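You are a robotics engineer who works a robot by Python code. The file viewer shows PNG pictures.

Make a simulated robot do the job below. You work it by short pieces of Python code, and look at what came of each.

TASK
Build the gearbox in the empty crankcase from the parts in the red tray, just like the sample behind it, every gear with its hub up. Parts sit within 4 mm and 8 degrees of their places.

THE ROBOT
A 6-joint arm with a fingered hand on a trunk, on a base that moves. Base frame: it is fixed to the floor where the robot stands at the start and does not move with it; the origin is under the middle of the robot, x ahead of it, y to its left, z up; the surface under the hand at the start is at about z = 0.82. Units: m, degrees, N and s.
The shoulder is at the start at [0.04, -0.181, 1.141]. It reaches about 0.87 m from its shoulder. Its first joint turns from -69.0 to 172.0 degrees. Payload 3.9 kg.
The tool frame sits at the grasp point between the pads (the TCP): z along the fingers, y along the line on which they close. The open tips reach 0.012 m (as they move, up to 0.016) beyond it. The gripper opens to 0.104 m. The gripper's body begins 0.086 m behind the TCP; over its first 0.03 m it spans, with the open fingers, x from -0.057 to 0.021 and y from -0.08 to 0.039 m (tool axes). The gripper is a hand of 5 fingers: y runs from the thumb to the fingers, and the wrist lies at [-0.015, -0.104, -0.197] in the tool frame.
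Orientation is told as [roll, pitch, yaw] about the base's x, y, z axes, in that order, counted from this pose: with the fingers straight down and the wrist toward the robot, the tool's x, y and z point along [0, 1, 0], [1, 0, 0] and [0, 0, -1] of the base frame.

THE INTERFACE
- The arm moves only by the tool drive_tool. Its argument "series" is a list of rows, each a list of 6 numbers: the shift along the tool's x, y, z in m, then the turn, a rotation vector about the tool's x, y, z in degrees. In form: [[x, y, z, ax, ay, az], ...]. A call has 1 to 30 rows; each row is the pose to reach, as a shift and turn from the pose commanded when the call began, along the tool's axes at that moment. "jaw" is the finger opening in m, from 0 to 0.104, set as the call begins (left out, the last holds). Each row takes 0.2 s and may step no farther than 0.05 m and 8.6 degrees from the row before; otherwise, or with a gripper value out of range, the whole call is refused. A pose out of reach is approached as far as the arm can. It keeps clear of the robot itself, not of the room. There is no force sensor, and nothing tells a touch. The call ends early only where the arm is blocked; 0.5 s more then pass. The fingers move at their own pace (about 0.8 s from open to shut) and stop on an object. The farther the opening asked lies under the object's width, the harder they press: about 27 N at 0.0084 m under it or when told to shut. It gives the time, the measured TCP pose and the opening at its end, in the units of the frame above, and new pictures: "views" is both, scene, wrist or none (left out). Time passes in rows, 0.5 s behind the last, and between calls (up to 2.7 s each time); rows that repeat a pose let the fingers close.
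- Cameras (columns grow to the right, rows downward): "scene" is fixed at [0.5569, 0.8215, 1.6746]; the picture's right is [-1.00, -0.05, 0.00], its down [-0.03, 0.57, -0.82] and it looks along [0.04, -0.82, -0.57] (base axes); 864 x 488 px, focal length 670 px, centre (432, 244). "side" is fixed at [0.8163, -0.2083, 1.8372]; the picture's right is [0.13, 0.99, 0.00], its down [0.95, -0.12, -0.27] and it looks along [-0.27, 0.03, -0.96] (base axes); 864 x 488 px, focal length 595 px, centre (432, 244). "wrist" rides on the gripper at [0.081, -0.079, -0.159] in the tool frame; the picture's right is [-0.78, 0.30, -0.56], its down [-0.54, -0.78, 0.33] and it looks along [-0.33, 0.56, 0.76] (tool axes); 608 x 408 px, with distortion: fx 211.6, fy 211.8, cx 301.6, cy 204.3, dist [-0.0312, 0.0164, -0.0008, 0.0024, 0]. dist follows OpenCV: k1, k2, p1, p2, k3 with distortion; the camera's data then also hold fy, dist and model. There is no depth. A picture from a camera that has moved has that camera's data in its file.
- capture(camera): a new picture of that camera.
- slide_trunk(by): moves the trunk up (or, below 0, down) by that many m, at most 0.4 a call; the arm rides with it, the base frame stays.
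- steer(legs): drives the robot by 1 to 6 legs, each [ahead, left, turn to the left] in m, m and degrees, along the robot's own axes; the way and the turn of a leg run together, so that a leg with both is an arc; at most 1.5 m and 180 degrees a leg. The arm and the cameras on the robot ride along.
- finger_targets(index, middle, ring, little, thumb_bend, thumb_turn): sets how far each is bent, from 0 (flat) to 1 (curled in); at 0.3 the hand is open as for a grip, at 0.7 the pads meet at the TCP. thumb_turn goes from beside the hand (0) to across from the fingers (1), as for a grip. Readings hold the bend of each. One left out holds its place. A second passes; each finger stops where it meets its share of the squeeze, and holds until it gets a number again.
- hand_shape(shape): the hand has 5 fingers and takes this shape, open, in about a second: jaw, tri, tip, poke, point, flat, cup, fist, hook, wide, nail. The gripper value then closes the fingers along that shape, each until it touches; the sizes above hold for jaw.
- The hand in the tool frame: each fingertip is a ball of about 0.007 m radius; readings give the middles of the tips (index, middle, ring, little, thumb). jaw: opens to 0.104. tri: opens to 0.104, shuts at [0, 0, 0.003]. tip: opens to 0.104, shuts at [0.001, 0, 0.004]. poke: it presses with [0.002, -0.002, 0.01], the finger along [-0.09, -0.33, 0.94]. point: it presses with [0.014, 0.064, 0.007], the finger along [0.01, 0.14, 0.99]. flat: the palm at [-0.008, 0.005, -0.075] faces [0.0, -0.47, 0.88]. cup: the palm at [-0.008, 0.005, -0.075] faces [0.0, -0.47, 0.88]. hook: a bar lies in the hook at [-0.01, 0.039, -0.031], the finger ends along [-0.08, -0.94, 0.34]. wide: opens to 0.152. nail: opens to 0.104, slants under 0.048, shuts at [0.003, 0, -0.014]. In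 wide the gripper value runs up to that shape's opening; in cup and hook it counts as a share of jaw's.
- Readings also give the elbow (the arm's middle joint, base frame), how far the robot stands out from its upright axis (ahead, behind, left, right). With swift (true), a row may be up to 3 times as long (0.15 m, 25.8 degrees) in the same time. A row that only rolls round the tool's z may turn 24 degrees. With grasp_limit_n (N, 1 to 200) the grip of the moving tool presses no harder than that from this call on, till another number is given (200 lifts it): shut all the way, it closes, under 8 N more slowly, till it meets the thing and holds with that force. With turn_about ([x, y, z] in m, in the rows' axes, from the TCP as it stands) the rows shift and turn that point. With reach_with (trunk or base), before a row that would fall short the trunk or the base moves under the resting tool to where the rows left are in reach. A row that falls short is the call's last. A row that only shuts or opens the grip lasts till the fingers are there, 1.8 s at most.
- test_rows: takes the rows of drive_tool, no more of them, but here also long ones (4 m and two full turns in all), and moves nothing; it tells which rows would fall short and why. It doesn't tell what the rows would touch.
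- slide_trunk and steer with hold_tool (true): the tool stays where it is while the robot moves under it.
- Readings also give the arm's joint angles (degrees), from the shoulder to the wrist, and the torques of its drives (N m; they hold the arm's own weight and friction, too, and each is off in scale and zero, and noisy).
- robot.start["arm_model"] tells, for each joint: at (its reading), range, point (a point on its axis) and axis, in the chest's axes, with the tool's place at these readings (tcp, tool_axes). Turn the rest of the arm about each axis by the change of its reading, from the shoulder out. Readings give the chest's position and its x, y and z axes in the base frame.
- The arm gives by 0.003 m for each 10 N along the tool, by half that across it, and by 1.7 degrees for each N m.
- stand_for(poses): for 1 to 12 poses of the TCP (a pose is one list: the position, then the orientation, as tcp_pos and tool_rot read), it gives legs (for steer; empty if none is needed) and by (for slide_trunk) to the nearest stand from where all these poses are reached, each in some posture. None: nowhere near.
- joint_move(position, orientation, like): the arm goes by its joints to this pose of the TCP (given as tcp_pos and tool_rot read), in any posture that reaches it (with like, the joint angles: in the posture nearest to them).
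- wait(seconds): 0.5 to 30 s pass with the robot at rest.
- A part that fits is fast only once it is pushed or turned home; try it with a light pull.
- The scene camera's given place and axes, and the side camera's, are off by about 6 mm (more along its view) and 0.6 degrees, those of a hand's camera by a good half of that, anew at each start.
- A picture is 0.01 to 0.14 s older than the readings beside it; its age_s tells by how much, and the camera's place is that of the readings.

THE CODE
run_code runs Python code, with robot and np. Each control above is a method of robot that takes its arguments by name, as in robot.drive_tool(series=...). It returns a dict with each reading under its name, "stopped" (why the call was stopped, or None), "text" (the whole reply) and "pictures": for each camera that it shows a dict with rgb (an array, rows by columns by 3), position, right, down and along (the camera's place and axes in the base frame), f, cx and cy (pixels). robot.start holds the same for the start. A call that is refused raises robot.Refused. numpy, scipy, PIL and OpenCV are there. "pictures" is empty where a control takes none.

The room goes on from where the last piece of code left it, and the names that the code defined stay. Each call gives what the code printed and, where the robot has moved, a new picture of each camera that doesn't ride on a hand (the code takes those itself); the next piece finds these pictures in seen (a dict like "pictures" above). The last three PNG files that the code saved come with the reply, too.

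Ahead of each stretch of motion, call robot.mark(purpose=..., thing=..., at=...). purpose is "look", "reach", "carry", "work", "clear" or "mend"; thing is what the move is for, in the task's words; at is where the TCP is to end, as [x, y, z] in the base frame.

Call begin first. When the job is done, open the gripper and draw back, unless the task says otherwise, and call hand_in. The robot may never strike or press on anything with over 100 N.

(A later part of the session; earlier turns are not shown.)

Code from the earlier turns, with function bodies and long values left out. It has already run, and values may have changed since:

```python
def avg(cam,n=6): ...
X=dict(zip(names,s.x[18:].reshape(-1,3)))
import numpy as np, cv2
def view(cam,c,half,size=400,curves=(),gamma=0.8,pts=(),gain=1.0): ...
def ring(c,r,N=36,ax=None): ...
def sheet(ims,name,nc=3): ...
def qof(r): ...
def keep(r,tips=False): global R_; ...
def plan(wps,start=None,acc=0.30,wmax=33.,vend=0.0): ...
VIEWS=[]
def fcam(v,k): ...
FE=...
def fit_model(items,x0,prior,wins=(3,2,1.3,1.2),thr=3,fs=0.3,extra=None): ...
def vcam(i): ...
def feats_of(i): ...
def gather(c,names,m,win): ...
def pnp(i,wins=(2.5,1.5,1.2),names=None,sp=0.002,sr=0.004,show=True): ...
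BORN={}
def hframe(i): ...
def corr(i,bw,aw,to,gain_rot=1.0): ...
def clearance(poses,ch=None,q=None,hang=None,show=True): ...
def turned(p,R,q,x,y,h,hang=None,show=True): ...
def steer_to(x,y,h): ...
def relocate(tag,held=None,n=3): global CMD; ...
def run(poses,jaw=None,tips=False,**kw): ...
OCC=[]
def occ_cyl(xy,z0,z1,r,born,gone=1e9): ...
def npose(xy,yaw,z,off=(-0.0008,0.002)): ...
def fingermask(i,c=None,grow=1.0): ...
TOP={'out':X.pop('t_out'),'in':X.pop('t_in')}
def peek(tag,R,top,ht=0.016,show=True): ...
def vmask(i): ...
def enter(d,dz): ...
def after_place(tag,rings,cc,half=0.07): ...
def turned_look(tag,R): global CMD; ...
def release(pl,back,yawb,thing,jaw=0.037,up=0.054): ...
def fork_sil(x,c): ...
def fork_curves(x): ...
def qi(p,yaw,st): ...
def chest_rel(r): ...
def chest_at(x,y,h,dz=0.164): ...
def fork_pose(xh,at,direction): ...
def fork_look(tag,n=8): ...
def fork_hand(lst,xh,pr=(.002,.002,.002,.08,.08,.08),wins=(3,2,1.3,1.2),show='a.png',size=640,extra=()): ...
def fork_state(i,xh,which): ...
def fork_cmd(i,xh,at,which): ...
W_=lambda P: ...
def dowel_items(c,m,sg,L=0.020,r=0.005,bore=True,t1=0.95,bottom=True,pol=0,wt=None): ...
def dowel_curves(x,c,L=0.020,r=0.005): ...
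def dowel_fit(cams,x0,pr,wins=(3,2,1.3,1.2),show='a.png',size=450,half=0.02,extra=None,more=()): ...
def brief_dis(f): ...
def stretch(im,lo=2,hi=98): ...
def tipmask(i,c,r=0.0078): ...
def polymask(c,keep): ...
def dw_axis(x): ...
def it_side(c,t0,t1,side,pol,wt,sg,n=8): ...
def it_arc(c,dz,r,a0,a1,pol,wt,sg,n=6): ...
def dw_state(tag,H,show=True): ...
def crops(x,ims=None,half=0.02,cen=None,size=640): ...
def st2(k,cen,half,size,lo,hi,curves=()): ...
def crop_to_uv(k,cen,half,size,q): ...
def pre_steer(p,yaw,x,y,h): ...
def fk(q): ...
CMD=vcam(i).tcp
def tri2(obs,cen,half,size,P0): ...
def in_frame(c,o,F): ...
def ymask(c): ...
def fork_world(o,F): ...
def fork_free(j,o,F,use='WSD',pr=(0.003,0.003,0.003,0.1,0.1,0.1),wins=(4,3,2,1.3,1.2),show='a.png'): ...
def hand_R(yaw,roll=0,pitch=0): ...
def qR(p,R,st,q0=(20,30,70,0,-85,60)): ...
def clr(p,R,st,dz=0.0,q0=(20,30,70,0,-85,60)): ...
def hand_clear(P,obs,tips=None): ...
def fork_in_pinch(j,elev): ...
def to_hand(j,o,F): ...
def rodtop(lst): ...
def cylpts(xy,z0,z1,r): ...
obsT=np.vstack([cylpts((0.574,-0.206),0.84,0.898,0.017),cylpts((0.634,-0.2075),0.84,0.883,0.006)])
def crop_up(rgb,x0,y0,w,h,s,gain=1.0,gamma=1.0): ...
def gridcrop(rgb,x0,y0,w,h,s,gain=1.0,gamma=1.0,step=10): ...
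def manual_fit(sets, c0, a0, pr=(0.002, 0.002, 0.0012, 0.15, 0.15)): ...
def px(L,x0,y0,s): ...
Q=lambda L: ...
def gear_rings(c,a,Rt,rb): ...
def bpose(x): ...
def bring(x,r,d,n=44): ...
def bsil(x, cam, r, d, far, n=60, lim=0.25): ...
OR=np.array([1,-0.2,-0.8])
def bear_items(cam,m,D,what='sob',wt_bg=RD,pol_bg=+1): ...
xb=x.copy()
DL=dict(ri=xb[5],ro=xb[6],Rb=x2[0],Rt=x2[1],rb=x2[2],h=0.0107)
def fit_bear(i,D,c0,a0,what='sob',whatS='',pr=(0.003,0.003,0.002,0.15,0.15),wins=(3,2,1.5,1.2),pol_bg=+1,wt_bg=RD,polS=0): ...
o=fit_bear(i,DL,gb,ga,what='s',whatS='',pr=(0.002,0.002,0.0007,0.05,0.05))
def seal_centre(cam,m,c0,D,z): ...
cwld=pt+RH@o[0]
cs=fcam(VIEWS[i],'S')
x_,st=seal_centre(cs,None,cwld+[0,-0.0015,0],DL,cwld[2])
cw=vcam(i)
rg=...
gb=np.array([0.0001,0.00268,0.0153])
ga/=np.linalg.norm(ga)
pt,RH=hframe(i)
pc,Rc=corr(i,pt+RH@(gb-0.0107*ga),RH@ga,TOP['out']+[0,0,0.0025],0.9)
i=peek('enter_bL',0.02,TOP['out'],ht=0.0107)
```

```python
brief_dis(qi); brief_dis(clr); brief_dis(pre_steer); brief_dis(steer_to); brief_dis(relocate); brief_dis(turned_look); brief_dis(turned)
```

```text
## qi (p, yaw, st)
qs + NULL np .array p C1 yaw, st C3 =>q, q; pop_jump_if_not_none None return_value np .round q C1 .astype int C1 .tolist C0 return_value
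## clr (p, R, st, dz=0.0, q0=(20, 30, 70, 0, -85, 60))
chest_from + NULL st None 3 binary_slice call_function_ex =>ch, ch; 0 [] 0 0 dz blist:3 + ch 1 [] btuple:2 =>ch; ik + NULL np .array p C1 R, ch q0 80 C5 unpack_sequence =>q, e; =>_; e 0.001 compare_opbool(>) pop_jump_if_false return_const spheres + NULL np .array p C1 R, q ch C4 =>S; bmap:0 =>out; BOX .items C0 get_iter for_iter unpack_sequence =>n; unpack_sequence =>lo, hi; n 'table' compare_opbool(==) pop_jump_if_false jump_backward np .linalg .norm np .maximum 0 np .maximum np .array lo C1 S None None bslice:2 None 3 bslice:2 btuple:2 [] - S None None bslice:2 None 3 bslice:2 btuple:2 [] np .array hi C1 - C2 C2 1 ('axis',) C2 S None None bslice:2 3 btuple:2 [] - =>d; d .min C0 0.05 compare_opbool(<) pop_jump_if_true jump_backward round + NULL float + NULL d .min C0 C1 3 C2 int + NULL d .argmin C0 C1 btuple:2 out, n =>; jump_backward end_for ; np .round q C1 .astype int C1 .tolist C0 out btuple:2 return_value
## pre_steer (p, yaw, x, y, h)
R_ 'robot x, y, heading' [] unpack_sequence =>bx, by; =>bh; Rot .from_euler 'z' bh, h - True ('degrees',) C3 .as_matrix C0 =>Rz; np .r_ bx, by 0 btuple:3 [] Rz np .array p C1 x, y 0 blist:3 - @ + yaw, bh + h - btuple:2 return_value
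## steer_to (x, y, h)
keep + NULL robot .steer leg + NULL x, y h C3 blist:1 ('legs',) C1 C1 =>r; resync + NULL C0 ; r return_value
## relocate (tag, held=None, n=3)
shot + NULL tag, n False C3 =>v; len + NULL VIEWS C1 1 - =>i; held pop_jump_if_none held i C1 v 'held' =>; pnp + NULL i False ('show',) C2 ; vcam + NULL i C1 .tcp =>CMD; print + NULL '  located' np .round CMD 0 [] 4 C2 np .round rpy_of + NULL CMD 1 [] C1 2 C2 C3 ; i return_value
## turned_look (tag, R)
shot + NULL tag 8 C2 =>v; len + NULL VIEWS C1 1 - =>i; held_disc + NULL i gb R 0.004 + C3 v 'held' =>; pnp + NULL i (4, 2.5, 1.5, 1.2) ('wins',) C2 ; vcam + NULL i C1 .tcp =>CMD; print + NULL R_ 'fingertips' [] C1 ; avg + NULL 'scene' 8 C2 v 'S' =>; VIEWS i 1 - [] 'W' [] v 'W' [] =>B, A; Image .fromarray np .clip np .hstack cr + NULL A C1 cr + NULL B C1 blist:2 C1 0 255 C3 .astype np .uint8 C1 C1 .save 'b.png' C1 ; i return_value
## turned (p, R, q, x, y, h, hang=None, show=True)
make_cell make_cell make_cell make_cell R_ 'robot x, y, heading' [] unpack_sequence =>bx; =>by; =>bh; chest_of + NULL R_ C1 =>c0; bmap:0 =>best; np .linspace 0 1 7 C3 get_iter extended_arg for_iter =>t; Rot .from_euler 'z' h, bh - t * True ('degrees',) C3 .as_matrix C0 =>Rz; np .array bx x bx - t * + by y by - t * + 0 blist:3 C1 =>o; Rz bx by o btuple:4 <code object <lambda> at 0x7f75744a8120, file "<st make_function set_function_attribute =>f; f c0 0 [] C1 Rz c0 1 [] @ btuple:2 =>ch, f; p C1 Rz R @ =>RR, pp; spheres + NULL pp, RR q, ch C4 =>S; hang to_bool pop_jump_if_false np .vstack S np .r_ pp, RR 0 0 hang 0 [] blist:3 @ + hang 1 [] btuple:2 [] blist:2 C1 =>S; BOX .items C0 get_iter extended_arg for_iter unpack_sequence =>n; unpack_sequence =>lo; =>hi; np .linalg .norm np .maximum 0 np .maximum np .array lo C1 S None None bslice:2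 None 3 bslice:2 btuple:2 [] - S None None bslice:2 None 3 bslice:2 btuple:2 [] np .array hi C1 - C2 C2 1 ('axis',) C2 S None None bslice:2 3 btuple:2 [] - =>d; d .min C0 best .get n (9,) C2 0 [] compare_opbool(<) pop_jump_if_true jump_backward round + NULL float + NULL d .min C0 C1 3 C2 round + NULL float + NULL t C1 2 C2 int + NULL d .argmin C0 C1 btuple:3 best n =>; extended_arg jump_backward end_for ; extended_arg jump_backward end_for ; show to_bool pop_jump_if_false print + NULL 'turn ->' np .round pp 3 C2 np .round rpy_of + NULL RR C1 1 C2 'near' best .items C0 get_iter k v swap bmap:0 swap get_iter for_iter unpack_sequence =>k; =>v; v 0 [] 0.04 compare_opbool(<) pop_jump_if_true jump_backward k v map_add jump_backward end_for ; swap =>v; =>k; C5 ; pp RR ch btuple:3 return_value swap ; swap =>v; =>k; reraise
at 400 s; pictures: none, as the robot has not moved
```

```python
for h in (38.4,34,30,26,22):
    st=(0.0179,-0.0306,h,0.164)
    print('h',h)
    for yw in (-60,-75,-90): print('  bS',yw,qi(np.array([0.5106,-0.3569,0.818]),yw,st),qi(np.array([0.5106,-0.3569,0.845]),yw,st))
    for yw in (0,12,22): print('  in',yw,qi(np.array([0.7911,0.0282,0.925]),yw,st),qi(np.array([0.7911,0.0282,0.975]),yw,st))
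    for yw in (-75,-90,-105): print('  dw1',yw,qi(np.array([0.416,-0.356,0.841]),yw,st),qi(np.array([0.416,-0.356,0.865]),yw,st))
    for yw in (0,15): print('  dB',yw,qi(np.array([0.6977,0.0643,0.895]),yw,st))
```

```text
h 38.4
  bS -60 [-47, 63, 109, 16, -76, 134] None
  bS -75 [-37, 57, 106, 20, -88, 136] None
  bS -90 [-28, 53, 102, 25, -98, 142] [-36, 64, 108, 35, -95, 151]
  in 0 [47, 15, 47, -9, -62, 32] [48, 16, 54, -7, -70, 30]
  in 12 [45, 17, 50, 2, -61, 18] [47, 18, 57, 2, -69, 17]
  in 22 [46, 19, 51, 10, -60, 5] [47, 20, 58, 11, -69, 6]
  dw1 -75 None None
  dw1 -90 None None
  dw1 -105 None None
  dB 0 [31, 7, 70, -16, -71, 38]
  dB 15 [29, 10, 74, -4, -69, 21]
h 34
  bS -60 [-32, 51, 106, 9, -82, 117] [-40, 62, 112, 17, -82, 126]
  bS -75 [-24, 46, 102, 11, -93, 122] [-28, 53, 108, 17, -95, 127]
  bS -90 [-17, 43, 98, 13, -102, 129] [-20, 49, 104, 20, -105, 133]
  in 0 [52, 10, 39, -12, -58, 32] [53, 10, 47, -11, -67, 29]
  in 12 [51, 12, 42, -2, -57, 16] [52, 12, 50, -1, -66, 15]
  in 22 [51, 14, 43, 7, -57, 2] [52, 14, 51, 7, -66, 3]
  dw1 -75 [-52, 63, 124, 18, -91, 150] None
  dw1 -90 [-43, 58, 121, 25, -100, 154] None
  dw1 -105 [-37, 57, 118, 35, -106, 164] None
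  dB 0 [34, 2, 65, -19, -68, 35]
  dB 15 [33, 5, 69, -7, -67, 18]
h 30
  bS -60 [-23, 42, 103, 3, -85, 105] [-26, 48, 108, 8, -87, 109]
  bS -75 [-16, 38, 99, 3, -95, 112] [-17, 43, 104, 7, -99, 114]
  bS -90 [-9, 36, 94, 4, -104, 120] [-10, 40, 99, 8, -108, 122]
  in 0 None [57, 6, 39, -14, -63, 29]
  in 12 [56, 7, 33, -5, -53, 15] [56, 8, 43, -4, -62, 14]
  in 22 [57, 9, 33, 5, -53, 0] [56, 9, 43, 5, -62, 1]
  dw1 -75 [-38, 47, 120, 8, -98, 129] [-45, 60, 126, 17, -97, 142]
  dw1 -90 [-31, 44, 117, 13, -108, 137] [-35, 53, 123, 21, -108, 145]
  dw1 -105 None None
  dB 0 [37, -2, 60, -22, -66, 34]
  dB 15 [36, 0, 65, -9, -64, 16]
h 26
  bS -60 [-15, 35, 100, -3, -85, 96] [-16, 39, 105, 1, -89, 97]
  bS -75 [-8, 32, 96, -5, -95, 104] [-9, 35, 101, -1, -99, 104]
  bS -90 [-2, 30, 90, -4, -103, 113] [-3, 32, 95, -2, -108, 113]
  in 0 None None
  in 12 None [61, 3, 33, -6, -58, 13]
  in 22 None [62, 5, 33, 3, -58, 0]
  dw1 -75 [-29, 37, 117, -1, -101, 116] [-31, 43, 122, 5, -104, 120]
  dw1 -90 [-22, 35, 114, 2, -110, 124] None
  dw1 -105 None None
  dB 0 [40, -6, 55, -24, -63, 33]
  dB 15 [39, -4, 59, -12, -62, 14]
h 22
  bS -60 [-8, 29, 97, -8, -85, 88] [-9, 32, 102, -6, -90, 88]
  bS -75 [-2, 26, 92, -11, -94, 97] [-3, 28, 97, -9, -99, 96]
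  bS -90 [3, 24, 86, -11, -102, 107] [3, 26, 91, -10, -106, 106]
  in 0 None None
  in 12 None None
  in 22 None None
  dw1 -75 [-21, 30, 114, -8, -101, 105] [-22, 33, 118, -5, -105, 107]
  dw1 -90 [-15, 27, 110, -7, -110, 114] None
  dw1 -105 None None
  dB 0 [43, -10, 49, -27, -60, 33]
  dB 15 [42, -8, 54, -14, -59, 13]
at 400 s; pictures: none, as the robot has not moved
```

```python
am=robot.start['arm_model']
print([j['range'] for j in am['joints']] if 'joints' in am else am)
p,R=CMD
back=np.array([0.765,-0.055,0.98])
q0=qi(back,-8,(0.0179,-0.0306,38.4,0.164)); print(q0)
for yaw in (-82,-90):
    pp=npose(X['bS'],yaw,0.841)
    P=plan([(np.array([0.70,-0.215,0.95]),-35,0.25,0.05),(np.array([0.60,-0.325,0.875]),yaw+18,0.18,0.03),(np.array([pp[0]+0.018,pp[1]-0.001,0.852]),yaw,0.12,0.012),(pp,yaw,0.08)],start=(back,hand_R(-8)),acc=0.35)
    for k in range(len(P)-7,len(P)+1): clearance(P[:k],q=np.array(q0,float))
    print(hand_clear(P,obsT))
    print(robot.test_rows.__doc__ is not None)
```

```text
{'at': [6.04, 145.93, 0.0, 140.67, 83.12, -26.68, 75.25], 'range': [[-66.0, 170.0], [-23.0, 147.0], [0.0, 0.0], [2.0, 144.0], [-164.0, 164.0], [-115.0, 115.0], [-172.0, 172.0]], 'point': [[0.0389, -0.1083, 0.0013], [0.0388, -0.178, 0.0015], [0.0301, -0.2334, 0.0834], [0.0394, -0.3626, 0.2778], [0.1284, -0.3313, 0.2405], [0.3156, -0.258, 0.164], [0.3535, -0.2581, 0.1241]], 'axis': [[-0.0003, -1.0, 0.0029], [-0.9944, 0.0, -0.1061], [0.0, 0.0, 0.0], [-0.0592, 0.83, 0.5547], [0.6984, 0.4314, -0.5711], [0.7011, -0.2516, 0.6672], [0.6887, -0.0034, -0.725]], 'slides': [False, False, False, False, False, False, False], 'tcp': [0.4418, -0.2438, -0.0202], 'tool_axes': [[0.0002, 1.0, -0.0045], [0.9935, 0.0004, 0.1137], [0.1137, -0.0045, -0.9935]]}
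[36, 24, 73, -2, -80, 37]
rows 9 err 0.0 qmin [-12.  24.  76.  -2. -92.  39.] qmax [ 34.  53. 101.  16. -81. 103.] qend [-12.  53. 101.  16. -92. 103.] near {}
rows 10 err 0.0 qmin [-18.  24.  76.  -2. -92.  39.] qmax [ 34.  56. 102.  19. -81. 112.] qend [-18.  56. 102.  19. -92. 112.] near {}
rows 11 err 0.0 qmin [-24.  24.  76.  -2. -92.  39.] qmax [ 34.  59. 103.  22. -81. 121.] qend [-24.  59. 103.  22. -92. 121.] near {}
rows 12 err 0.0 qmin [-28.  24.  76.  -2. -92.  39.] qmax [ 34.  62. 105.  26. -81. 129.] qend [-28.  62. 105.  26. -92. 129.] near {}
rows 13 err 0.0 qmin [-33.  24.  76.  -2. -92.  39.] qmax [ 34.  65. 107.  29. -81. 138.] qend [-33.  65. 107.  29. -91. 138.] near {}
rows 14 err 0.0 qmin [-39.  24.  76.  -2. -92.  39.] qmax [ 34.  68. 109.  33. -81. 146.] qend [-39.  68. 109.  33. -90. 146.] near {}
rows 15 err 0.0 qmin [-41.  24.  76.  -2. -92.  39.] qmax [ 34.  68. 110.  33. -81. 148.] qend [-41.  67. 110.  33. -90. 148.] near {'table': (0.035, 14, 3)}
rows 16 err 0.0 qmin [-41.  24.  76.  -2. -92.  39.] qmax [ 34.  68. 111.  33. -81. 148.] qend [-41.  66. 111.  31. -90. 148.] near {'table': (0.031, 15, 3)}
[(0.196, 5), (0.179, 5), (0.153, 5), (0.126, 4), (0.1, 4), (0.077, 4), (0.06, 4), (0.051, 4), (0.055, 4), (0.056, 8), (0.058, 8), (0.064, 8), (0.073, 8), (0.084, 8), (0.09, 8), (0.093, 8)]
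False
rows 10 err 0.0 qmin [ -9.  24.  76.  -2. -97.  39.] qmax [ 34.  51.  99.  15. -81. 106.] qend [ -9.  51.  99.  15. -97. 106.] near {}
rows 11 err 0.0 qmin [-13.  24.  76.  -2. -97.  39.] qmax [ 34.  53.  99.  17. -81. 114.] qend [-13.  53.  99.  17. -97. 114.] near {}
rows 12 err 0.0 qmin [-18.  24.  76.  -2. -98.  39.] qmax [ 34.  55. 101.  21. -81. 122.] qend [-18.  55. 101.  21. -98. 122.] near {}
rows 13 err 0.0 qmin [-22.  24.  76.  -2. -99.  39.] qmax [ 34.  57. 103.  25. -81. 130.] qend [-22.  57. 103.  25. -99. 130.] near {}
rows 14 err 0.0 qmin [-27.  24.  76.  -2. -99.  39.] qmax [ 34.  60. 105.  30. -81. 139.] qend [-27.  60. 105.  30. -98. 139.] near {}
rows 15 err 0.0 qmin [-32.  24.  76.  -2. -99.  39.] qmax [ 34.  63. 107.  34. -81. 147.] qend [-32.  63. 107.  34. -97. 147.] near {}
rows 16 err 0.0 qmin [-34.  24.  76.  -2. -99.  39.] qmax [ 34.  63. 108.  34. -81. 150.] qend [-34.  63. 108.  34. -97. 150.] near {'table': (0.035, 15, 3)}
rows 17 err 0.0 qmin [-35.  24.  76.  -2. -99.  39.] qmax [ 34.  63. 109.  34. -81. 150.] qend [-35.  62. 109.  33. -97. 150.] near {'table': (0.031, 16, 3)}
[(0.196, 5), (0.179, 5), (0.153, 5), (0.126, 4), (0.1, 4), (0.079, 4), (0.064, 4), (0.053, 4), (0.051, 4), (0.057, 4), (0.055, 8), (0.056, 8), (0.062, 8), (0.07, 8), (0.081, 8), (0.087, 8), (0.089, 8)]
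False
at 400 s; pictures: none, as the robot has not moved
```

```python
def tab(h,lst):
    st=(0.0179,-0.0306,h)
    print('h',h)
    for n,xy,zs,yws in lst:
        for yw in yws:
            print('  ',n,yw,[clr(np.array([*xy,z]),hand_R(yw),st) for z in zs])
L_=[('drum',(0.574,-0.206),(0.885,0.93),(-30,-50,-70)),('kick',(0.634,-0.2075),(0.875,0.91),(-20,-45)),('gold',(0.6317,-0.2702),(0.826,0.85),(-30,-50)),
('h_kick',(0.7899,-0.0848),(0.875,0.925),(0,)),('h_drum',(0.7274,0.0279),(0.91,0.99),(-60,-30,0,30))]
for h in (38.4,31): tab(h,L_)
tab(31,[('in',(0.7911,0.0282),(0.922,0.96),(5,15)),('dw1',(0.416,-0.356),(0.841,0.855,0.865),(-70,-80,-90)),('bS',(0.5106,-0.3569),(0.818,0.845),(-50,-60))])
```

```text
h 38.4
   drum -30 [([-18, 42, 114, 3, -87, 86], {}), ([-22, 55, 122, 12, -90, 94], {})]
   drum -50 [([-8, 33, 109, -4, -101, 92], {}), ([-7, 39, 115, 2, -108, 94], {})]
   drum -70 [([1, 28, 101, -8, -112, 103], {}), ([2, 32, 107, -4, -120, 103], {})]
   kick -20 [([-11, 44, 103, 8, -75, 73], {}), ([-13, 51, 108, 13, -78, 77], {})]
   kick -45 [([0, 34, 96, -3, -92, 85], {}), ([0, 38, 101, 1, -97, 85], {})]
   gold -30 [([-16, 45, 94, 7, -68, 83], {}), ([-18, 50, 98, 10, -70, 86], {})]
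   gold -50 [([-6, 39, 89, 1, -82, 93], {}), ([-8, 42, 93, 5, -86, 94], {})]
   h_kick 0 [([34, 25, 55, 4, -58, 29], {}), ([34, 27, 64, 6, -67, 29], {})]
   h_drum -60 [([54, 5, 30, -34, -87, 97], {'sign': (0.046, 16)}), ([54, 5, 44, -34, -99, 89], {})]
   h_drum -30 [([39, 7, 57, -28, -80, 66], {'sign': (0.035, 17)}), ([43, 8, 66, -27, -91, 59], {})]
   h_drum 0 [([32, 12, 70, -10, -71, 35], {}), ([36, 13, 79, -9, -84, 32], {})]
   h_drum 30 [([30, 19, 74, 15, -68, 3], {}), ([34, 22, 83, 17, -80, 5], {})]
h 31
   drum -30 [([-4, 26, 108, -8, -88, 66], {}), ([-2, 29, 114, -4, -95, 66], {})]
   drum -50 [([3, 20, 102, -17, -98, 78], {}), ([6, 22, 107, -15, -106, 75], {})]
   drum -70 [([10, 16, 94, -22, -108, 91], {}), ([13, 18, 99, -21, -115, 88], {})]
   kick -20 [([3, 29, 97, -1, -77, 56], {}), ([4, 32, 102, 2, -82, 56], {})]
   kick -45 [([11, 22, 89, -14, -89, 73], {}), ([12, 23, 94, -13, -95, 71], {})]
   gold -30 [([-1, 33, 88, -1, -70, 67], {}), ([-2, 35, 92, 1, -74, 67], {})]
   gold -50 [([6, 27, 82, -9, -81, 81], {}), ([6, 29, 86, -7, -85, 80], {})]
   h_kick 0 [([44, 16, 43, -3, -53, 24], {}), ([43, 17, 53, -1, -63, 23], {})]
   h_drum -60 [None, ([63, -2, 27, -38, -92, 93], {})]
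   h_drum -30 [([46, -1, 45, -34, -74, 66], {'sign': (0.039, 17)}), ([49, -1, 56, -33, -85, 59], {})]
   h_drum 0 [([39, 3, 61, -16, -67, 32], {}), ([42, 4, 70, -15, -79, 28], {})]
   h_drum 30 [([38, 10, 65, 10, -66, -3], {}), ([42, 10, 74, 10, -79, -2], {})]
h 31
   in 5 [([54, 7, 34, -11, -54, 25], {}), ([54, 7, 42, -10, -62, 24], {})]
   in 15 [([54, 8, 37, -2, -54, 11], {}), ([54, 9, 44, -1, -61, 11], {})]
   dw1 -70 [([-43, 49, 122, 7, -94, 130], {}), ([-47, 57, 125, 12, -94, 137], {}), None]
   dw1 -80 [([-37, 46, 121, 10, -102, 134], {}), ([-40, 52, 124, 14, -102, 139], {}), ([-44, 59, 126, 20, -100, 146], {})]
   dw1 -90 [([-33, 45, 119, 14, -108, 140], {}), ([-35, 50, 122, 19, -108, 144], {}), ([-38, 55, 124, 23, -107, 149], {})]
   bS -50 [([-30, 47, 106, 3, -77, 104], {}), ([-35, 56, 112, 9, -78, 111], {})]
   bS -60 [([-25, 43, 104, 3, -85, 108], {}), ([-28, 50, 110, 9, -87, 112], {})]
at 400 s; pictures: none, as the robot has not moved
```

```python
print({k:R_[k] for k in R_ if 'stand' in k or 'ahead' in k or 'out' in k})
LL=[('in',(0.7911,0.0282),0.922,12),('h_kick',(0.7899,-0.0848),0.875,0),('bS',(0.5106,-0.3569),0.85,-55),('dw1',(0.416,-0.356),0.865,-75),('drum',(0.574,-0.206),0.94,-40),('h_drum',(0.7274,0.0279),0.91,0),('dB',(0.6977,0.0643),0.895,5),('gold',(0.6317,-0.2702),0.83,-35)]
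for y,h in ((0.0,30),(0.0,27),(0.03,30),(0.03,27),(0.03,24),(0.05,26)):
    print('y',y,'h',h)
    for n,xy,z,yw in LL: print('   ',n,clr(np.array([*xy,z]),hand_R(yw),(0.02,y,h)))
```

```text
{"joints allow a turn about the tool's z of": [50.0, -60.0], 'stands out': [0.662, 0.326, 0.29, 0.538]}
y 0.0 h 30
    in ([51, 10, 42, -2, -57, 13], {})
    h_kick ([42, 18, 46, 0, -54, 22], {})
    bS ([-40, 64, 111, 15, -76, 121], {})
    dw1 None
    drum ([-1, 32, 114, -3, -101, 73], {})
    h_drum ([36, 5, 65, -13, -68, 29], {})
    dB ([33, 1, 68, -15, -67, 26], {'sign': (0.026, 12)})
    gold ([-1, 35, 87, 0, -71, 70], {})
y 0.0 h 27
    in ([55, 6, 35, -4, -53, 12], {})
    h_kick ([46, 14, 40, -2, -51, 21], {})
    bS ([-28, 52, 109, 9, -81, 106], {})
    dw1 ([-47, 66, 125, 19, -92, 143], {})
    drum ([4, 25, 111, -9, -100, 66], {})
    h_drum ([39, 2, 61, -15, -66, 28], {})
    dB ([35, -2, 64, -17, -65, 25], {'sign': (0.027, 12)})
    gold ([4, 30, 85, -3, -71, 65], {})
y 0.03 h 30
    in ([48, 13, 47, 2, -59, 11], {})
    h_kick ([40, 21, 48, 4, -54, 20], {})
    bS None
    dw1 None
    drum ([-7, 42, 116, 5, -97, 81], {})
    h_drum ([34, 9, 69, -9, -69, 28], {})
    dB ([31, 4, 72, -11, -69, 25], {'sample2': (0.05, 14), 'sign': (0.027, 12)})
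    gold ([-4, 40, 87, 4, -68, 72], {})
y 0.03 h 27
    in ([52, 9, 41, 0, -56, 10], {})
    h_kick ([44, 17, 42, 2, -52, 18], {})
    bS ([-37, 63, 107, 15, -73, 115], {})
    dw1 None
    drum ([-1, 34, 112, -1, -98, 71], {})
    h_drum ([37, 5, 65, -12, -68, 26], {})
    dB ([33, 1, 69, -13, -67, 23], {'sign': (0.029, 12)})
    gold ([1, 35, 84, 1, -69, 66], {})
y 0.03 h 24
    in ([56, 6, 33, -2, -52, 9], {})
    h_kick ([49, 14, 35, -1, -49, 17], {})
    bS ([-26, 52, 105, 10, -78, 101], {})
    dw1 None
    drum ([5, 27, 109, -7, -98, 64], {})
    h_drum ([39, 2, 61, -14, -66, 25], {})
    dB ([35, -3, 65, -15, -65, 22], {'sign': (0.03, 12)})
    gold ([6, 30, 82, -2, -69, 61], {})
y 0.05 h 26
    in ([51, 10, 42, 1, -56, 8], {})
    h_kick ([45, 18, 41, 3, -51, 16], {})
    bS ([-39, 66, 106, 17, -70, 116], {})
    dw1 None
    drum ([-2, 37, 112, 2, -96, 73], {})
    h_drum ([36, 6, 66, -10, -68, 25], {})
    dB ([32, 2, 70, -12, -67, 22], {'sign': (0.03, 12)})
    gold ([2, 36, 83, 3, -67, 65], {})
at 400 s; pictures: none, as the robot has not moved
```

```python
LL=[('in',(0.7911,0.0282),0.922,15),('h_kick',(0.7899,-0.0848),0.875,0),('bS',(0.5106,-0.3569),0.85,-60),('dw1',(0.416,-0.356),0.865,-80),('drum',(0.574,-0.206),0.94,-40),('h_drum',(0.7274,0.0279),0.91,0),('dB',(0.6977,0.0643),0.895,15)]
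for y,h in ((-0.0306,30.5),(-0.05,33),(-0.07,35.5),(-0.09,38)):
    print('y',y,'h',h)
    for n,xy,z,yw in LL: print('   ',n,clr(np.array([*xy,z]),hand_R(yw),(0.021,y,h)))
```

```text
y -0.0306 h 30.5
    in ([53, 8, 38, -2, -55, 12], {})
    h_kick ([43, 15, 44, -3, -53, 24], {})
    bS ([-29, 50, 111, 9, -88, 112], {})
    dw1 ([-42, 56, 126, 17, -102, 143], {})
    drum ([3, 25, 112, -11, -102, 69], {})
    h_drum ([39, 3, 61, -17, -67, 31], {})
    dB ([35, 0, 66, -10, -65, 17], {'sign': (0.034, 12)})
y -0.05 h 33
    in ([53, 9, 39, -3, -55, 14], {})
    h_kick ([42, 16, 46, -4, -55, 27], {})
    bS ([-31, 51, 113, 10, -90, 116], {})
    dw1 ([-43, 54, 128, 17, -104, 144], {})
    drum ([2, 25, 113, -11, -104, 71], {})
    h_drum ([38, 3, 61, -17, -68, 34], {})
    dB ([35, 1, 66, -11, -65, 19], {'sign': (0.032, 12)})
y -0.07 h 35.5
    in ([52, 10, 39, -4, -56, 16], {})
    h_kick ([41, 17, 48, -4, -56, 29], {})
    bS ([-33, 51, 115, 10, -91, 120], {})
    dw1 ([-42, 51, 129, 15, -107, 145], {})
    drum ([1, 25, 114, -12, -106, 73], {})
    h_drum ([38, 4, 61, -17, -68, 36], {})
    dB ([35, 2, 66, -12, -66, 21], {'sign': (0.031, 12)})
y -0.09 h 38
    in ([52, 11, 40, -4, -56, 18], {})
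    h_kick ([39, 18, 49, -4, -57, 32], {})
    bS ([-34, 51, 116, 10, -93, 123], {})
    dw1 ([-41, 48, 130, 14, -110, 145], {})
    drum ([1, 25, 115, -12, -107, 75], {})
    h_drum ([38, 5, 61, -18, -69, 38], {'sign': (0.049, 12)})
    dB ([35, 3, 65, -12, -66, 24], {'sign': (0.029, 12)})
at 400 s; pictures: none, as the robot has not moved
```

```python
p,R=CMD
pl=np.array([p[0],p[1]-0.0006,0.9243])
back=np.array([0.772,-0.04,0.98])
release(pl,back,-6,'large bearing',jaw=0.046,up=0.045)
occ_cyl(TOP['out'][:2],0.9293,0.940,0.0205,len(VIEWS))
c0=np.array([*TOP['out'][:2],0.940])
i=after_place('placed_bL',[ring(c0,0.02,40),ring(c0-[0,0,0.0107],0.02,40),ring(TOP['out'],0.009,20)],c0,half=0.05)
```

```text
t 400.7 tcp [0.7903, -0.0291, 0.9271] [0.8, 0.6, 0.0] w 0.0329 stop None q [39.6, 20.9, 58.8, -0.7, -67.0, 29.9] base [0.0178, -0.0305, 38.4] chest z 1.3093
  off cmd mm [0.7 0.2 2.8] deg [ 0.2   0.01 -0.  ]
t 403.2 tcp [0.7715, -0.0402, 0.9824] [-0.1, 0.0, -6.0] w 0.0486 stop None q [37.6, 21.7, 71.9, -3.7, -79.9, 35.3] base [0.0179, -0.0306, 38.4] chest z 1.3093
bend [0.6, 0.93, 0.95, 0.96, 0.39, 1.0] tips [[0.0016, 0.031, -0.0129], [-0.0097, -0.0048, -0.0473], [-0.0249, -0.0069, -0.0559], [-0.0356, -0.0092, -0.062], [0.0012, -0.0303, -0.0139]]
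  off cmd mm [-0.5 -0.2  2.4] deg [-0.1   0.01  0.  ]
  view 157 placed_bL settled [ 0.7733 -0.039   0.9797] [-0.13  0.03 -6.08] off cmd mm [ 1.3  1.  -0.3]
  pnp 157 mm [-2.21 -0.49  0.4 ] deg [-0.03  0.04  0.03] sd [0.44 0.23 0.45] {'h_drum': (32, 0.09), 'h_dB': (32, 0.1), 'ringA': (32, 0.1), 'ringB': (32, 0.06)}
at 403 s; pictures: scene, side, a.png
```

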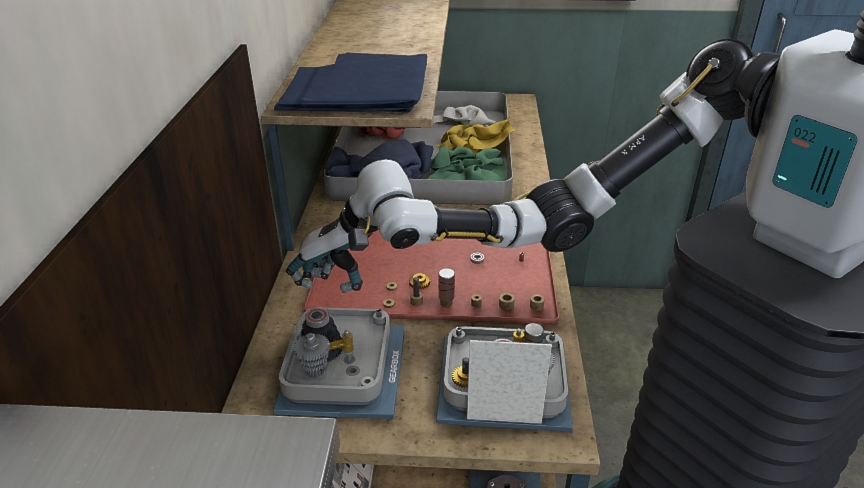

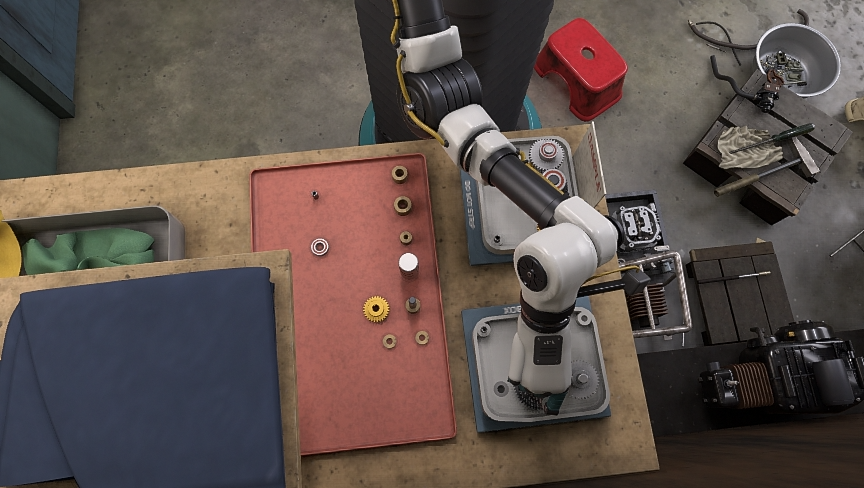

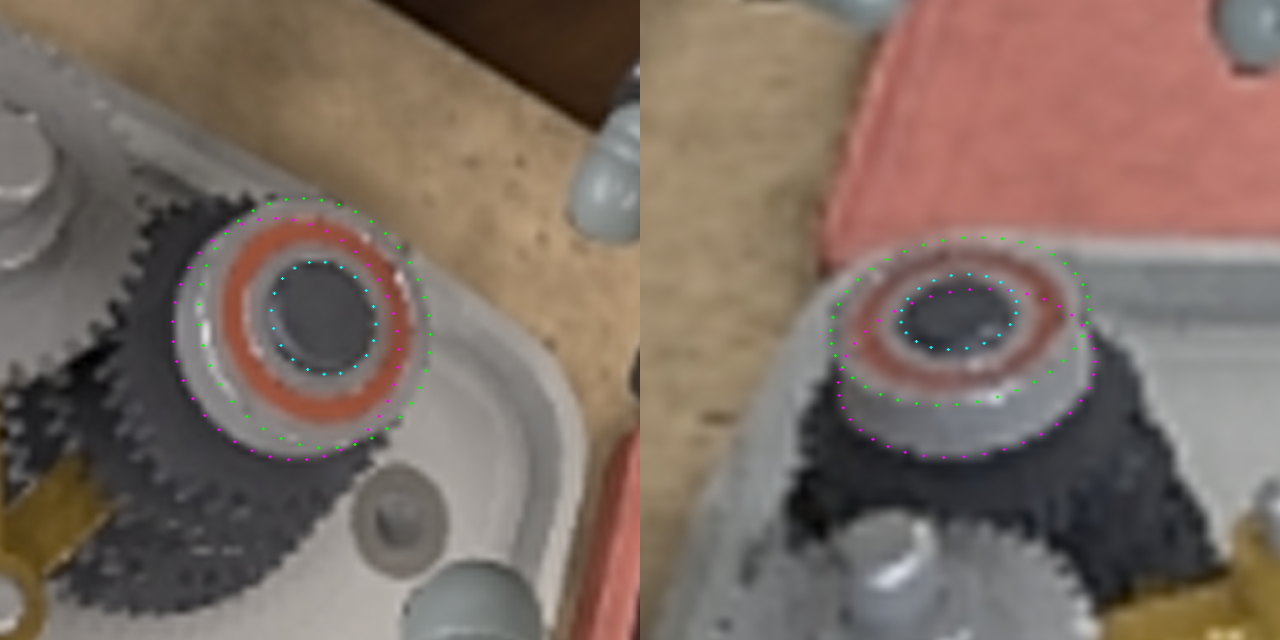

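```python
brief_dis(pnp)
p,R=CMD
turned(p,R,qof(R_),0.0205,-0.0328,30.5)
```

```text
## pnp (i, wins=(2.5, 1.5, 1.2), names=None, sp=0.002, sr=0.004, show=True)
make_cell make_cell make_cell make_cell make_cell VIEWS i [] =>v; vmask + NULL i C1 =>m; np .array v .get 'd' np .zeros 6 C1 C2 C1 =>d; wins get_iter for_iter =>w; gather + NULL wcam + NULL v None d C3 names to_bool pop_jump_if_true ; feats_of + NULL i C1 m w C4 =>G; G sp sr v w btuple:5 <code object f at 0x55acce254580, file "<string>", make_function set_function_attribute =>f; least_squares + NULL f, d 0.001 ('x_scale',) C3 =>s, s; .x =>d; jump_backward end_for ; d v 'd' =>; wcam + NULL v None d C3 =>c; np .sqrt np .diag np .linalg .inv s .jac .T s .jac @ C1 C1 C1 =>sd; show to_bool pop_jump_if_false print + NULL '  pnp' i 'mm' np .round d None 3 binary_slice 1000 * 2 C2 'deg' np .round np .degrees d 3 None binary_slice C1 2 C2 'sd' np .round sd None 3 binary_slice 1000 * 2 C2 G get_iter n k e J swap bmap:0 swap get_iter for_iter unpack_sequence =>n, k; =>e, J; n len + NULL e C1 round + NULL float + NULL np .median np .abs fast_res + NULL c, e X n [] FE n [] k [] 0 [] J C5 C1 C1 C1 2 C2 btuple:2 map_add jump_backward end_for ; swap =>J; =>e; =>k; =>n; C9 ; c return_value swap ; swap =>J; =>e; =>k; =>n; reraise
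turn -> [ 0.766 -0.146  0.98 ] [  0.    0.  -13.9] near {}
at 403 s; pictures: none, as the robot has not moved
```

```python
print({k:FE[k] for k in FE if k in ('bL','bS','ringA','h_drum','h_kick','h_dB','gold','drum_top','kick_top','in_top','m_in','m_out')})
brief_dis(feats_of); brief_dis(gather); brief_dis(vmask)
print(list(FE)); print(OCC)
```

```text
[ 0.7348,  0.0116,  0.865 ],
       [ 0.7307,  0.0096,  0.865 ],
       [ 0.728 ,  0.0061,  0.865 ],
       [ 0.727 ,  0.0018,  0.865 ],
       [ 0.728 , -0.0025,  0.865 ],
       [ 0.7307, -0.006 ,  0.865 ],
       [ 0.7348, -0.0079,  0.865 ],
       [ 0.7392, -0.0079,  0.865 ],
       [ 0.7432, -0.006 ,  0.865 ],
       [ 0.746 , -0.0025,  0.865 ],
       [ 0.747 ,  0.0018,  0.931 ],
       [ 0.746 ,  0.0061,  0.931 ],
       [ 0.7432,  0.0096,  0.931 ],
       [ 0.7392,  0.0116,  0.931 ],
       [ 0.7348,  0.0116,  0.931 ],
       [ 0.7307,  0.0096,  0.931 ],
       [ 0.728 ,  0.0061,  0.931 ],
       [ 0.727 ,  0.0018,  0.931 ],
       [ 0.728 , -0.0025,  0.931 ],
       [ 0.7307, -0.006 ,  0.931 ],
       [ 0.7348, -0.0079,  0.931 ],
       [ 0.7392, -0.0079,  0.931 ],
       [ 0.7432, -0.006 ,  0.931 ],
       [ 0.746 , -0.0025,  0.931 ]])), (95, 1000000000.0, array([[ 0.7011, -0.0995,  0.879 ],
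       [ 0.7006, -0.0972,  0.879 ],
       [ 0.699 , -0.0952,  0.879 ],
       [ 0.6968, -0.0942,  0.879 ],
       [ 0.6944, -0.0942,  0.879 ],
       [ 0.6922, -0.0952,  0.879 ],
       [ 0.6907, -0.0972,  0.879 ],
       [ 0.6901, -0.0995,  0.879 ],
       [ 0.6907, -0.1019,  0.879 ],
       [ 0.6922, -0.1038,  0.879 ],
       [ 0.6944, -0.1049,  0.879 ],
       [ 0.6968, -0.1049,  0.879 ],
       [ 0.699 , -0.1038,  0.879 ],
       [ 0.7006, -0.1019,  0.879 ],
       [ 0.7011, -0.0995,  0.891 ],
       [ 0.7006, -0.0972,  0.891 ],
       [ 0.699 , -0.0952,  0.891 ],
       [ 0.6968, -0.0942,  0.891 ],
       [ 0.6944, -0.0942,  0.891 ],
       [ 0.6922, -0.0952,  0.891 ],
       [ 0.6907, -0.0972,  0.891 ],
       [ 0.6901, -0.0995,  0.891 ],
       [ 0.6907, -0.1019,  0.891 ],
       [ 0.6922, -0.1038,  0.891 ],
       [ 0.6944, -0.1049,  0.891 ],
       [ 0.6968, -0.1049,  0.891 ],
       [ 0.699 , -0.1038,  0.891 ],
       [ 0.7006, -0.1019,  0.891 ]])), (104, 1000000000.0, array([[ 0.8225, -0.0259,  0.897 ],
       [ 0.8193, -0.012 ,  0.897 ],
       [ 0.8105, -0.0009,  0.897 ],
       [ 0.7976,  0.0053,  0.897 ],
       [ 0.7834,  0.0053,  0.897 ],
       [ 0.7705, -0.0009,  0.897 ],
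       [ 0.7617, -0.012 ,  0.897 ],
       [ 0.7585, -0.0259,  0.897 ],
       [ 0.7617, -0.0398,  0.897 ],
       [ 0.7705, -0.0509,  0.897 ],
       [ 0.7834, -0.0571,  0.897 ],
       [ 0.7976, -0.0571,  0.897 ],
       [ 0.8105, -0.0509,  0.897 ],
       [ 0.8193, -0.0398,  0.897 ],
       [ 0.8225, -0.0259,  0.914 ],
       [ 0.8193, -0.012 ,  0.914 ],
       [ 0.8105, -0.0009,  0.914 ],
       [ 0.7976,  0.0053,  0.914 ],
       [ 0.7834,  0.0053,  0.914 ],
       [ 0.7705, -0.0009,  0.914 ],
       [ 0.7617, -0.012 ,  0.914 ],
       [ 0.7585, -0.0259,  0.914 ],
       [ 0.7617, -0.0398,  0.914 ],
       [ 0.7705, -0.0509,  0.914 ],
       [ 0.7834, -0.0571,  0.914 ],
       [ 0.7976, -0.0571,  0.914 ],
       [ 0.8105, -0.0509,  0.914 ],
       [ 0.8193, -0.0398,  0.914 ]])), (111, 1000000000.0, array([[0.8171, 0.0282, 0.897 ],
       [0.8145, 0.0395, 0.897 ],
       [0.8073, 0.0485, 0.897 ],
       [0.7969, 0.0535, 0.897 ],
       [0.7853, 0.0535, 0.897 ],
       [0.7749, 0.0485, 0.897 ],
       [0.7677, 0.0395, 0.897 ],
       [0.7651, 0.0282, 0.897 ],
       [0.7677, 0.0169, 0.897 ],
       [0.7749, 0.0079, 0.897 ],
       [0.7853, 0.0029, 0.897 ],
       [0.7969, 0.0029, 0.897 ],
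       [0.8073, 0.0079, 0.897 ],
       [0.8145, 0.0169, 0.897 ],
       [0.8171, 0.0282, 0.914 ],
       [0.8145, 0.0395, 0.914 ],
       [0.8073, 0.0485, 0.914 ],
       [0.7969, 0.0535, 0.914 ],
       [0.7853, 0.0535, 0.914 ],
       [0.7749, 0.0485, 0.914 ],
       [0.7677, 0.0395, 0.914 ],
       [0.7651, 0.0282, 0.914 ],
       [0.7677, 0.0169, 0.914 ],
       [0.7749, 0.0079, 0.914 ],
       [0.7853, 0.0029, 0.914 ],
       [0.7969, 0.0029, 0.914 ],
       [0.8073, 0.0079, 0.914 ],
       [0.8145, 0.0169, 0.914 ]])), (136, 1000000000.0, array([[ 0.7455,  0.0019,  0.886 ],
       [ 0.7446,  0.0058,  0.886 ],
       [ 0.7421,  0.0089,  0.886 ],
       [ 0.7385,  0.0107,  0.886 ],
       [ 0.7345,  0.0107,  0.886 ],
       [ 0.7309,  0.0089,  0.886 ],
       [ 0.7284,  0.0058,  0.886 ],
       [ 0.7275,  0.0019,  0.886 ],
       [ 0.7284, -0.002 ,  0.886 ],
       [ 0.7309, -0.0051,  0.886 ],
       [ 0.7345, -0.0069,  0.886 ],
       [ 0.7385, -0.0069,  0.886 ],
       [ 0.7421, -0.0051,  0.886 ],
       [ 0.7446, -0.002 ,  0.886 ],
       [ 0.7455,  0.0019,  0.93  ],
       [ 0.7446,  0.0058,  0.93  ],
       [ 0.7421,  0.0089,  0.93  ],
       [ 0.7385,  0.0107,  0.93  ],
       [ 0.7345,  0.0107,  0.93  ],
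       [ 0.7309,  0.0089,  0.93  ],
       [ 0.7284,  0.0058,  0.93  ],
       [ 0.7275,  0.0019,  0.93  ],
       [ 0.7284, -0.002 ,  0.93  ],
       [ 0.7309, -0.0051,  0.93  ],
       [ 0.7345, -0.0069,  0.93  ],
       [ 0.7385, -0.0069,  0.93  ],
       [ 0.7421, -0.0051,  0.93  ],
       [ 0.7446, -0.002 ,  0.93  ]])), (143, 1000000000.0, array([[ 0.819 , -0.0259,  0.9133],
       [ 0.8162, -0.0135,  0.9133],
       [ 0.8083, -0.0036,  0.9133],
       [ 0.7968,  0.0019,  0.9133],
       [ 0.7842,  0.0019,  0.9133],
       [ 0.7727, -0.0036,  0.9133],
       [ 0.7648, -0.0135,  0.9133],
       [ 0.762 , -0.0259,  0.9133],
       [ 0.7648, -0.0383,  0.9133],
       [ 0.7727, -0.0482,  0.9133],
       [ 0.7842, -0.0537,  0.9133],
       [ 0.7968, -0.0537,  0.9133],
       [ 0.8083, -0.0482,  0.9133],
       [ 0.8162, -0.0383,  0.9133],
       [ 0.819 , -0.0259,  0.9215],
       [ 0.8162, -0.0135,  0.9215],
       [ 0.8083, -0.0036,  0.9215],
       [ 0.7968,  0.0019,  0.9215],
       [ 0.7842,  0.0019,  0.9215],
       [ 0.7727, -0.0036,  0.9215],
       [ 0.7648, -0.0135,  0.9215],
       [ 0.762 , -0.0259,  0.9215],
       [ 0.7648, -0.0383,  0.9215],
       [ 0.7727, -0.0482,  0.9215],
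       [ 0.7842, -0.0537,  0.9215],
       [ 0.7968, -0.0537,  0.9215],
       [ 0.8083, -0.0482,  0.9215],
       [ 0.8162, -0.0383,  0.9215]])), (150, 1000000000.0, array([[ 0.8211,  0.0282,  0.9133],
       [ 0.8181,  0.0412,  0.9133],
       [ 0.8098,  0.0517,  0.9133],
       [ 0.7978,  0.0574,  0.9133],
       [ 0.7844,  0.0574,  0.9133],
       [ 0.7724,  0.0517,  0.9133],
       [ 0.7641,  0.0412,  0.9133],
       [ 0.7611,  0.0282,  0.9133],
       [ 0.7641,  0.0152,  0.9133],
       [ 0.7724,  0.0047,  0.9133],
       [ 0.7844, -0.001 ,  0.9133],
       [ 0.7978, -0.001 ,  0.9133],
       [ 0.8098,  0.0047,  0.9133],
       [ 0.8181,  0.0152,  0.9133],
       [ 0.8211,  0.0282,  0.9215],
       [ 0.8181,  0.0412,  0.9215],
       [ 0.8098,  0.0517,  0.9215],
       [ 0.7978,  0.0574,  0.9215],
       [ 0.7844,  0.0574,  0.9215],
       [ 0.7724,  0.0517,  0.9215],
       [ 0.7641,  0.0412,  0.9215],
       [ 0.7611,  0.0282,  0.9215],
       [ 0.7641,  0.0152,  0.9215],
       [ 0.7724,  0.0047,  0.9215],
       [ 0.7844, -0.001 ,  0.9215],
       [ 0.7978, -0.001 ,  0.9215],
       [ 0.8098,  0.0047,  0.9215],
       [ 0.8181,  0.0152,  0.9215]])), (157, 1000000000.0, array([[ 0.811 , -0.0259,  0.9293],
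       [ 0.809 , -0.017 ,  0.9293],
       [ 0.8033, -0.0099,  0.9293],
       [ 0.7951, -0.0059,  0.9293],
       [ 0.7859, -0.0059,  0.9293],
       [ 0.7777, -0.0099,  0.9293],
       [ 0.772 , -0.017 ,  0.9293],
       [ 0.77  , -0.0259,  0.9293],
       [ 0.772 , -0.0348,  0.9293],
       [ 0.7777, -0.0419,  0.9293],
       [ 0.7859, -0.0459,  0.9293],
       [ 0.7951, -0.0459,  0.9293],
       [ 0.8033, -0.0419,  0.9293],
       [ 0.809 , -0.0348,  0.9293],
       [ 0.811 , -0.0259,  0.94  ],
       [ 0.809 , -0.017 ,  0.94  ],
       [ 0.8033, -0.0099,  0.94  ],
       [ 0.7951, -0.0059,  0.94  ],
       [ 0.7859, -0.0059,  0.94  ],
       [ 0.7777, -0.0099,  0.94  ],
       [ 0.772 , -0.017 ,  0.94  ],
       [ 0.77  , -0.0259,  0.94  ],
       [ 0.772 , -0.0348,  0.94  ],
       [ 0.7777, -0.0419,  0.94  ],
       [ 0.7859, -0.0459,  0.94  ],
       [ 0.7951, -0.0459,  0.94  ],
       [ 0.8033, -0.0419,  0.94  ],
       [ 0.809 , -0.0348,  0.94  ]]))]
at 403 s; pictures: none, as the robot has not moved
```

```python
print({k:FE[k] for k in FE if k in ('bL','bS','ringA','h_drum','h_kick','h_dB','gold','drum_top','kick_top')})
brief_dis(feats_of); brief_dis(gather)
print(list(FE))
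```

```text
{'h_kick': [(np.float64(0.011958401860175745), 1, None, None)], 'h_drum': [(np.float64(0.012006413062884214), 1, None, None)], 'h_dB': [(np.float64(0.005090112169517522), 1, None, None)], 'gold': [(np.float64(0.0060982868180825016), 1, None, None)], 'ringA': [(np.float64(0.005166415328005628), 1, None, None)], 'bL': [(np.float64(0.0163021730952464), -1, None, [1, -0.5, -0.5]), (np.float64(0.011436505068411549), 1, None, [1, -0.5, -0.5])]}
## feats_of (i)
VIEWS i [] =>v; FE get_iter n swap blist:0 swap get_iter for_iter =>n, i; GONE .get n 1000000000.0 C2 compare_opbool(<) pop_jump_if_true jump_backward i BORN .get n 0 C2 compare_opbool(>=) pop_jump_if_true jump_backward n, v .get 'skip' () C2 contains_op pop_jump_if_true jump_backward n list_append jump_backward end_for ; swap =>n; return_value swap ; swap =>n; reraise
## gather (c, names, m, win)
blist:0 =>o; names get_iter for_iter =>n; inview + NULL c X n [] C2 to_bool pop_jump_if_true jump_backward abs + NULL unit + NULL c .pos X n [] - C1 2 [] C1 0.42 compare_opbool(<) pop_jump_if_false jump_backward enumerate + NULL fedges + NULL c, n m, win C4 C1 get_iter for_iter unpack_sequence =>k, e; len + NULL e C1 10 compare_opbool(>=) pop_jump_if_true jump_backward o .append n, k e scale_px + NULL c, e X n [] C3 btuple:4 C1 ; jump_backward end_for ; jump_backward end_for ; o return_value
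['h_kick', 'h_out', 'h_in', 'h_rod', 'h_drum', 'h_dA', 'h_dB', 'd1', 'd2', 'd3', 'd4', 's1', 's2', 's3', 's4', 'gold', 'ringA', 'ringB', 'fk1', 'm_out', 'bL', 'fk2', 's3b']
at 403 s; pictures: none, as the robot has not moved
```

```python
robot.mark(purpose='reach',thing='small bearing',at=[0.510,-0.358,0.818])
r=steer_to(0.0205,-0.0328,30.5)
print(r['stopped'],R_['robot x, y, heading'],R_['tcp_pos'] if 'tcp_pos' in R_ else '')
i=relocate('turned30',n=6); pnp(i)
VIEWS[i]['S']=avg('scene',8); VIEWS[i]['D']=avg('side',8)
```

```text
t 404.4 tcp [0.7656, -0.1437, 0.9816] [-0.1, 0.1, -13.8] w 0.0486 stop None q [37.6, 21.7, 72.0, -3.7, -80.0, 35.2] base [0.0263, -0.0355, 30.6] chest z 1.3078
None [0.0263, -0.0355, 30.6] [0.7656, -0.1437, 0.9816]
  view 158 turned30 settled [ 0.7669 -0.1425  0.9798] [ -0.2    0.08 -13.74] off cmd mm [ 1.3  1.2 -1.8]
  located [ 0.7656 -0.1423  0.9803] [ -0.22   0.12 -13.88]
  pnp 158 mm [-1.28  0.18  0.54] deg [-0.02  0.04 -0.14] sd [0.38 0.28 0.22] {'h_kick': (32, 0.09), 'h_drum': (23, 0.07), 'gold': (32, 0.13), 'ringA': (32, 0.08), 'ringB': (32, 0.11)}
at 404 s; pictures: scene, side
```

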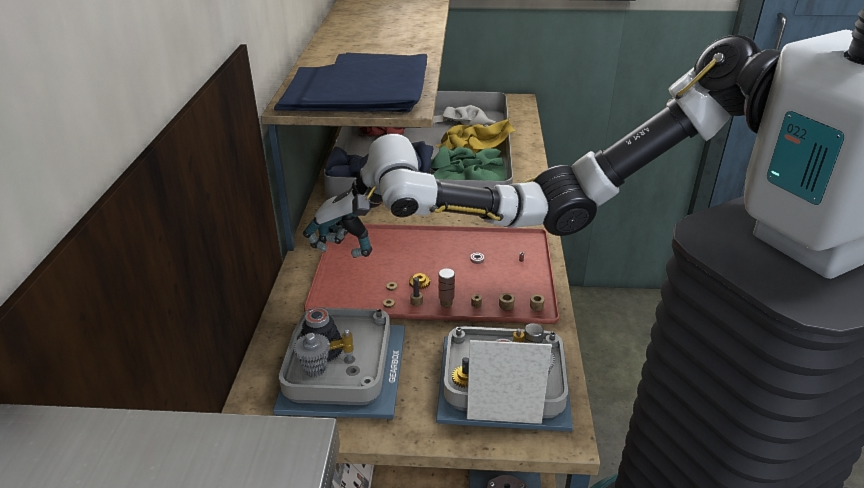

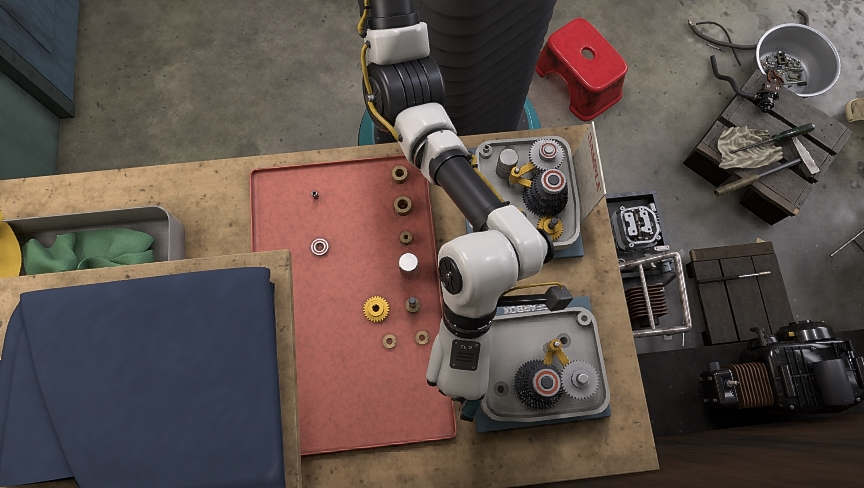

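```python
def seal_fit(cams,c0,ri,ro,pr=(0.002,0.002,0.002,0.001,0.001),wins=(2.5,1.5,1.2)):
    it=[]
    for cam,m,free in cams:
        k=5 if free else 3
        it+=[(cam,m,(lambda x,c,k=k: bring([x[0],x[1],x[2],0,0],x[k],0)),+1,OR,0.3),(cam,m,(lambda x,c,k=k: bring([x[0],x[1],x[2],0,0],x[k+1],0)),-1,OR,0.3)]
    x,sd,st,E=fit_model(it,[*c0,ri,ro,ri-0.001,ro+0.0004],list(pr)+[0.001,0.001],wins=wins,thr=1.5); print(np.round(x,5),np.round(sd*1000,2),st); return x
xL=seal_fit([(vcam(157),fingermask(157),0),(vcam(158),fingermask(158),0),(fcam(VIEWS[158],'S'),None,1),(fcam(VIEWS[158],'D'),None,1)],[0.7905,-0.0259,0.940],0.0128,0.0162)
cand=[]
for j,v in enumerate(VIEWS):
    if 'W' not in v or 'd' not in v: continue
    c=vcam(j); d=np.linalg.norm(c.pos-X['bS']); uv=c.proj(X['bS'][None])[0]
    if d<0.3 and 30<uv[0]<578 and 30<uv[1]<378 and (X['bS']-c.pos)@c.R[:,2]>0.05:
        m=fingermask(j); cand.append((j,round(d,3),np.round(uv).tolist(),int(m[int(uv[1])-8:int(uv[1])+9,int(uv[0])-8:int(uv[0])+9].max()>0)))
print(cand)
```

```text
[ 0.7909 -0.0259  0.9396  0.0127  0.0162  0.0122  0.0166] [0.04 0.03 0.08 0.03 0.03 0.06 0.06] [(44, 0.16), (44, 0.18), (44, 0.17), (44, 0.19), (44, 0.4), (44, 0.19), (44, 0.23), (44, 0.12)]
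[(44, np.float64(0.213), [274.0, 187.0], 0), (45, np.float64(0.196), [285.0, 177.0], 0), (46, np.float64(0.205), [278.0, 184.0], 0), (52, np.float64(0.271), [330.0, 174.0], 1), (53, np.float64(0.254), [343.0, 167.0], 1), (54, np.float64(0.267), [330.0, 175.0], 1), (59, np.float64(0.253), [359.0, 336.0], 0), (60, np.float64(0.238), [376.0, 343.0], 0), (61, np.float64(0.253), [359.0, 340.0], 0), (97, np.float64(0.174), [217.0, 300.0], 0), (98, np.float64(0.156), [230.0, 303.0], 0), (99, np.float64(0.176), [222.0, 303.0], 0), (113, np.float64(0.192), [178.0, 228.0], 0), (114, np.float64(0.169), [187.0, 225.0], 0), (115, np.float64(0.17), [180.0, 223.0], 0), (116, np.float64(0.196), [180.0, 231.0], 0), (144, np.float64(0.246), [346.0, 255.0], 1), (145, np.float64(0.23), [358.0, 250.0], 1), (146, np.float64(0.243), [344.0, 253.0], 1)]
at 404 s; pictures: none, as the robot has not moved
```

```python
X['bLp']=xL[:3].copy(); FE['bLp']=[(xL[4],-1,None,list(OR)),(xL[3],+1,None,list(OR))]; BORN['bLp']=157
js=[44,59,97,113,116]
xS=seal_fit([(vcam(j),fingermask(j),0) for j in js],X['bS'],0.0103,0.013,pr=(0.002,0.002,0.002,0.002,0.002),wins=(3,2,1.5,1.2))
cS=xS[:3]; hS=cS[2]-0.8227
sheet([view(vcam(j),cS-[0,0,0.003],0.024,420,[ring(cS,xS[3],24),ring(cS,xS[4],24),ring(cS,0.016,40),ring(cS-[0,0,hS],0.016,40),ring(cS,0.0076,24)],gain=1.2) for j in js]+[view(fcam(VIEWS[158],'S'),cS-[0,0,0.003],0.024,420,[ring(cS,0.016,40),ring(cS-[0,0,hS],0.016,40),ring(cS,0.0076,24)])],'a.png',3)
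```

```text
[ 0.5106 -0.3567  0.8316  0.01    0.0124  0.0093  0.0134] [0.02 0.03 0.06 0.02 0.02 1.   1.  ] [(44, 0.26), (44, 0.19), (44, 0.32), (44, 0.18), (44, 0.26), (44, 0.26), (44, 0.18), (44, 0.2), (44, 0.43), (44, 0.35)]
at 404 s; pictures: a.png
```

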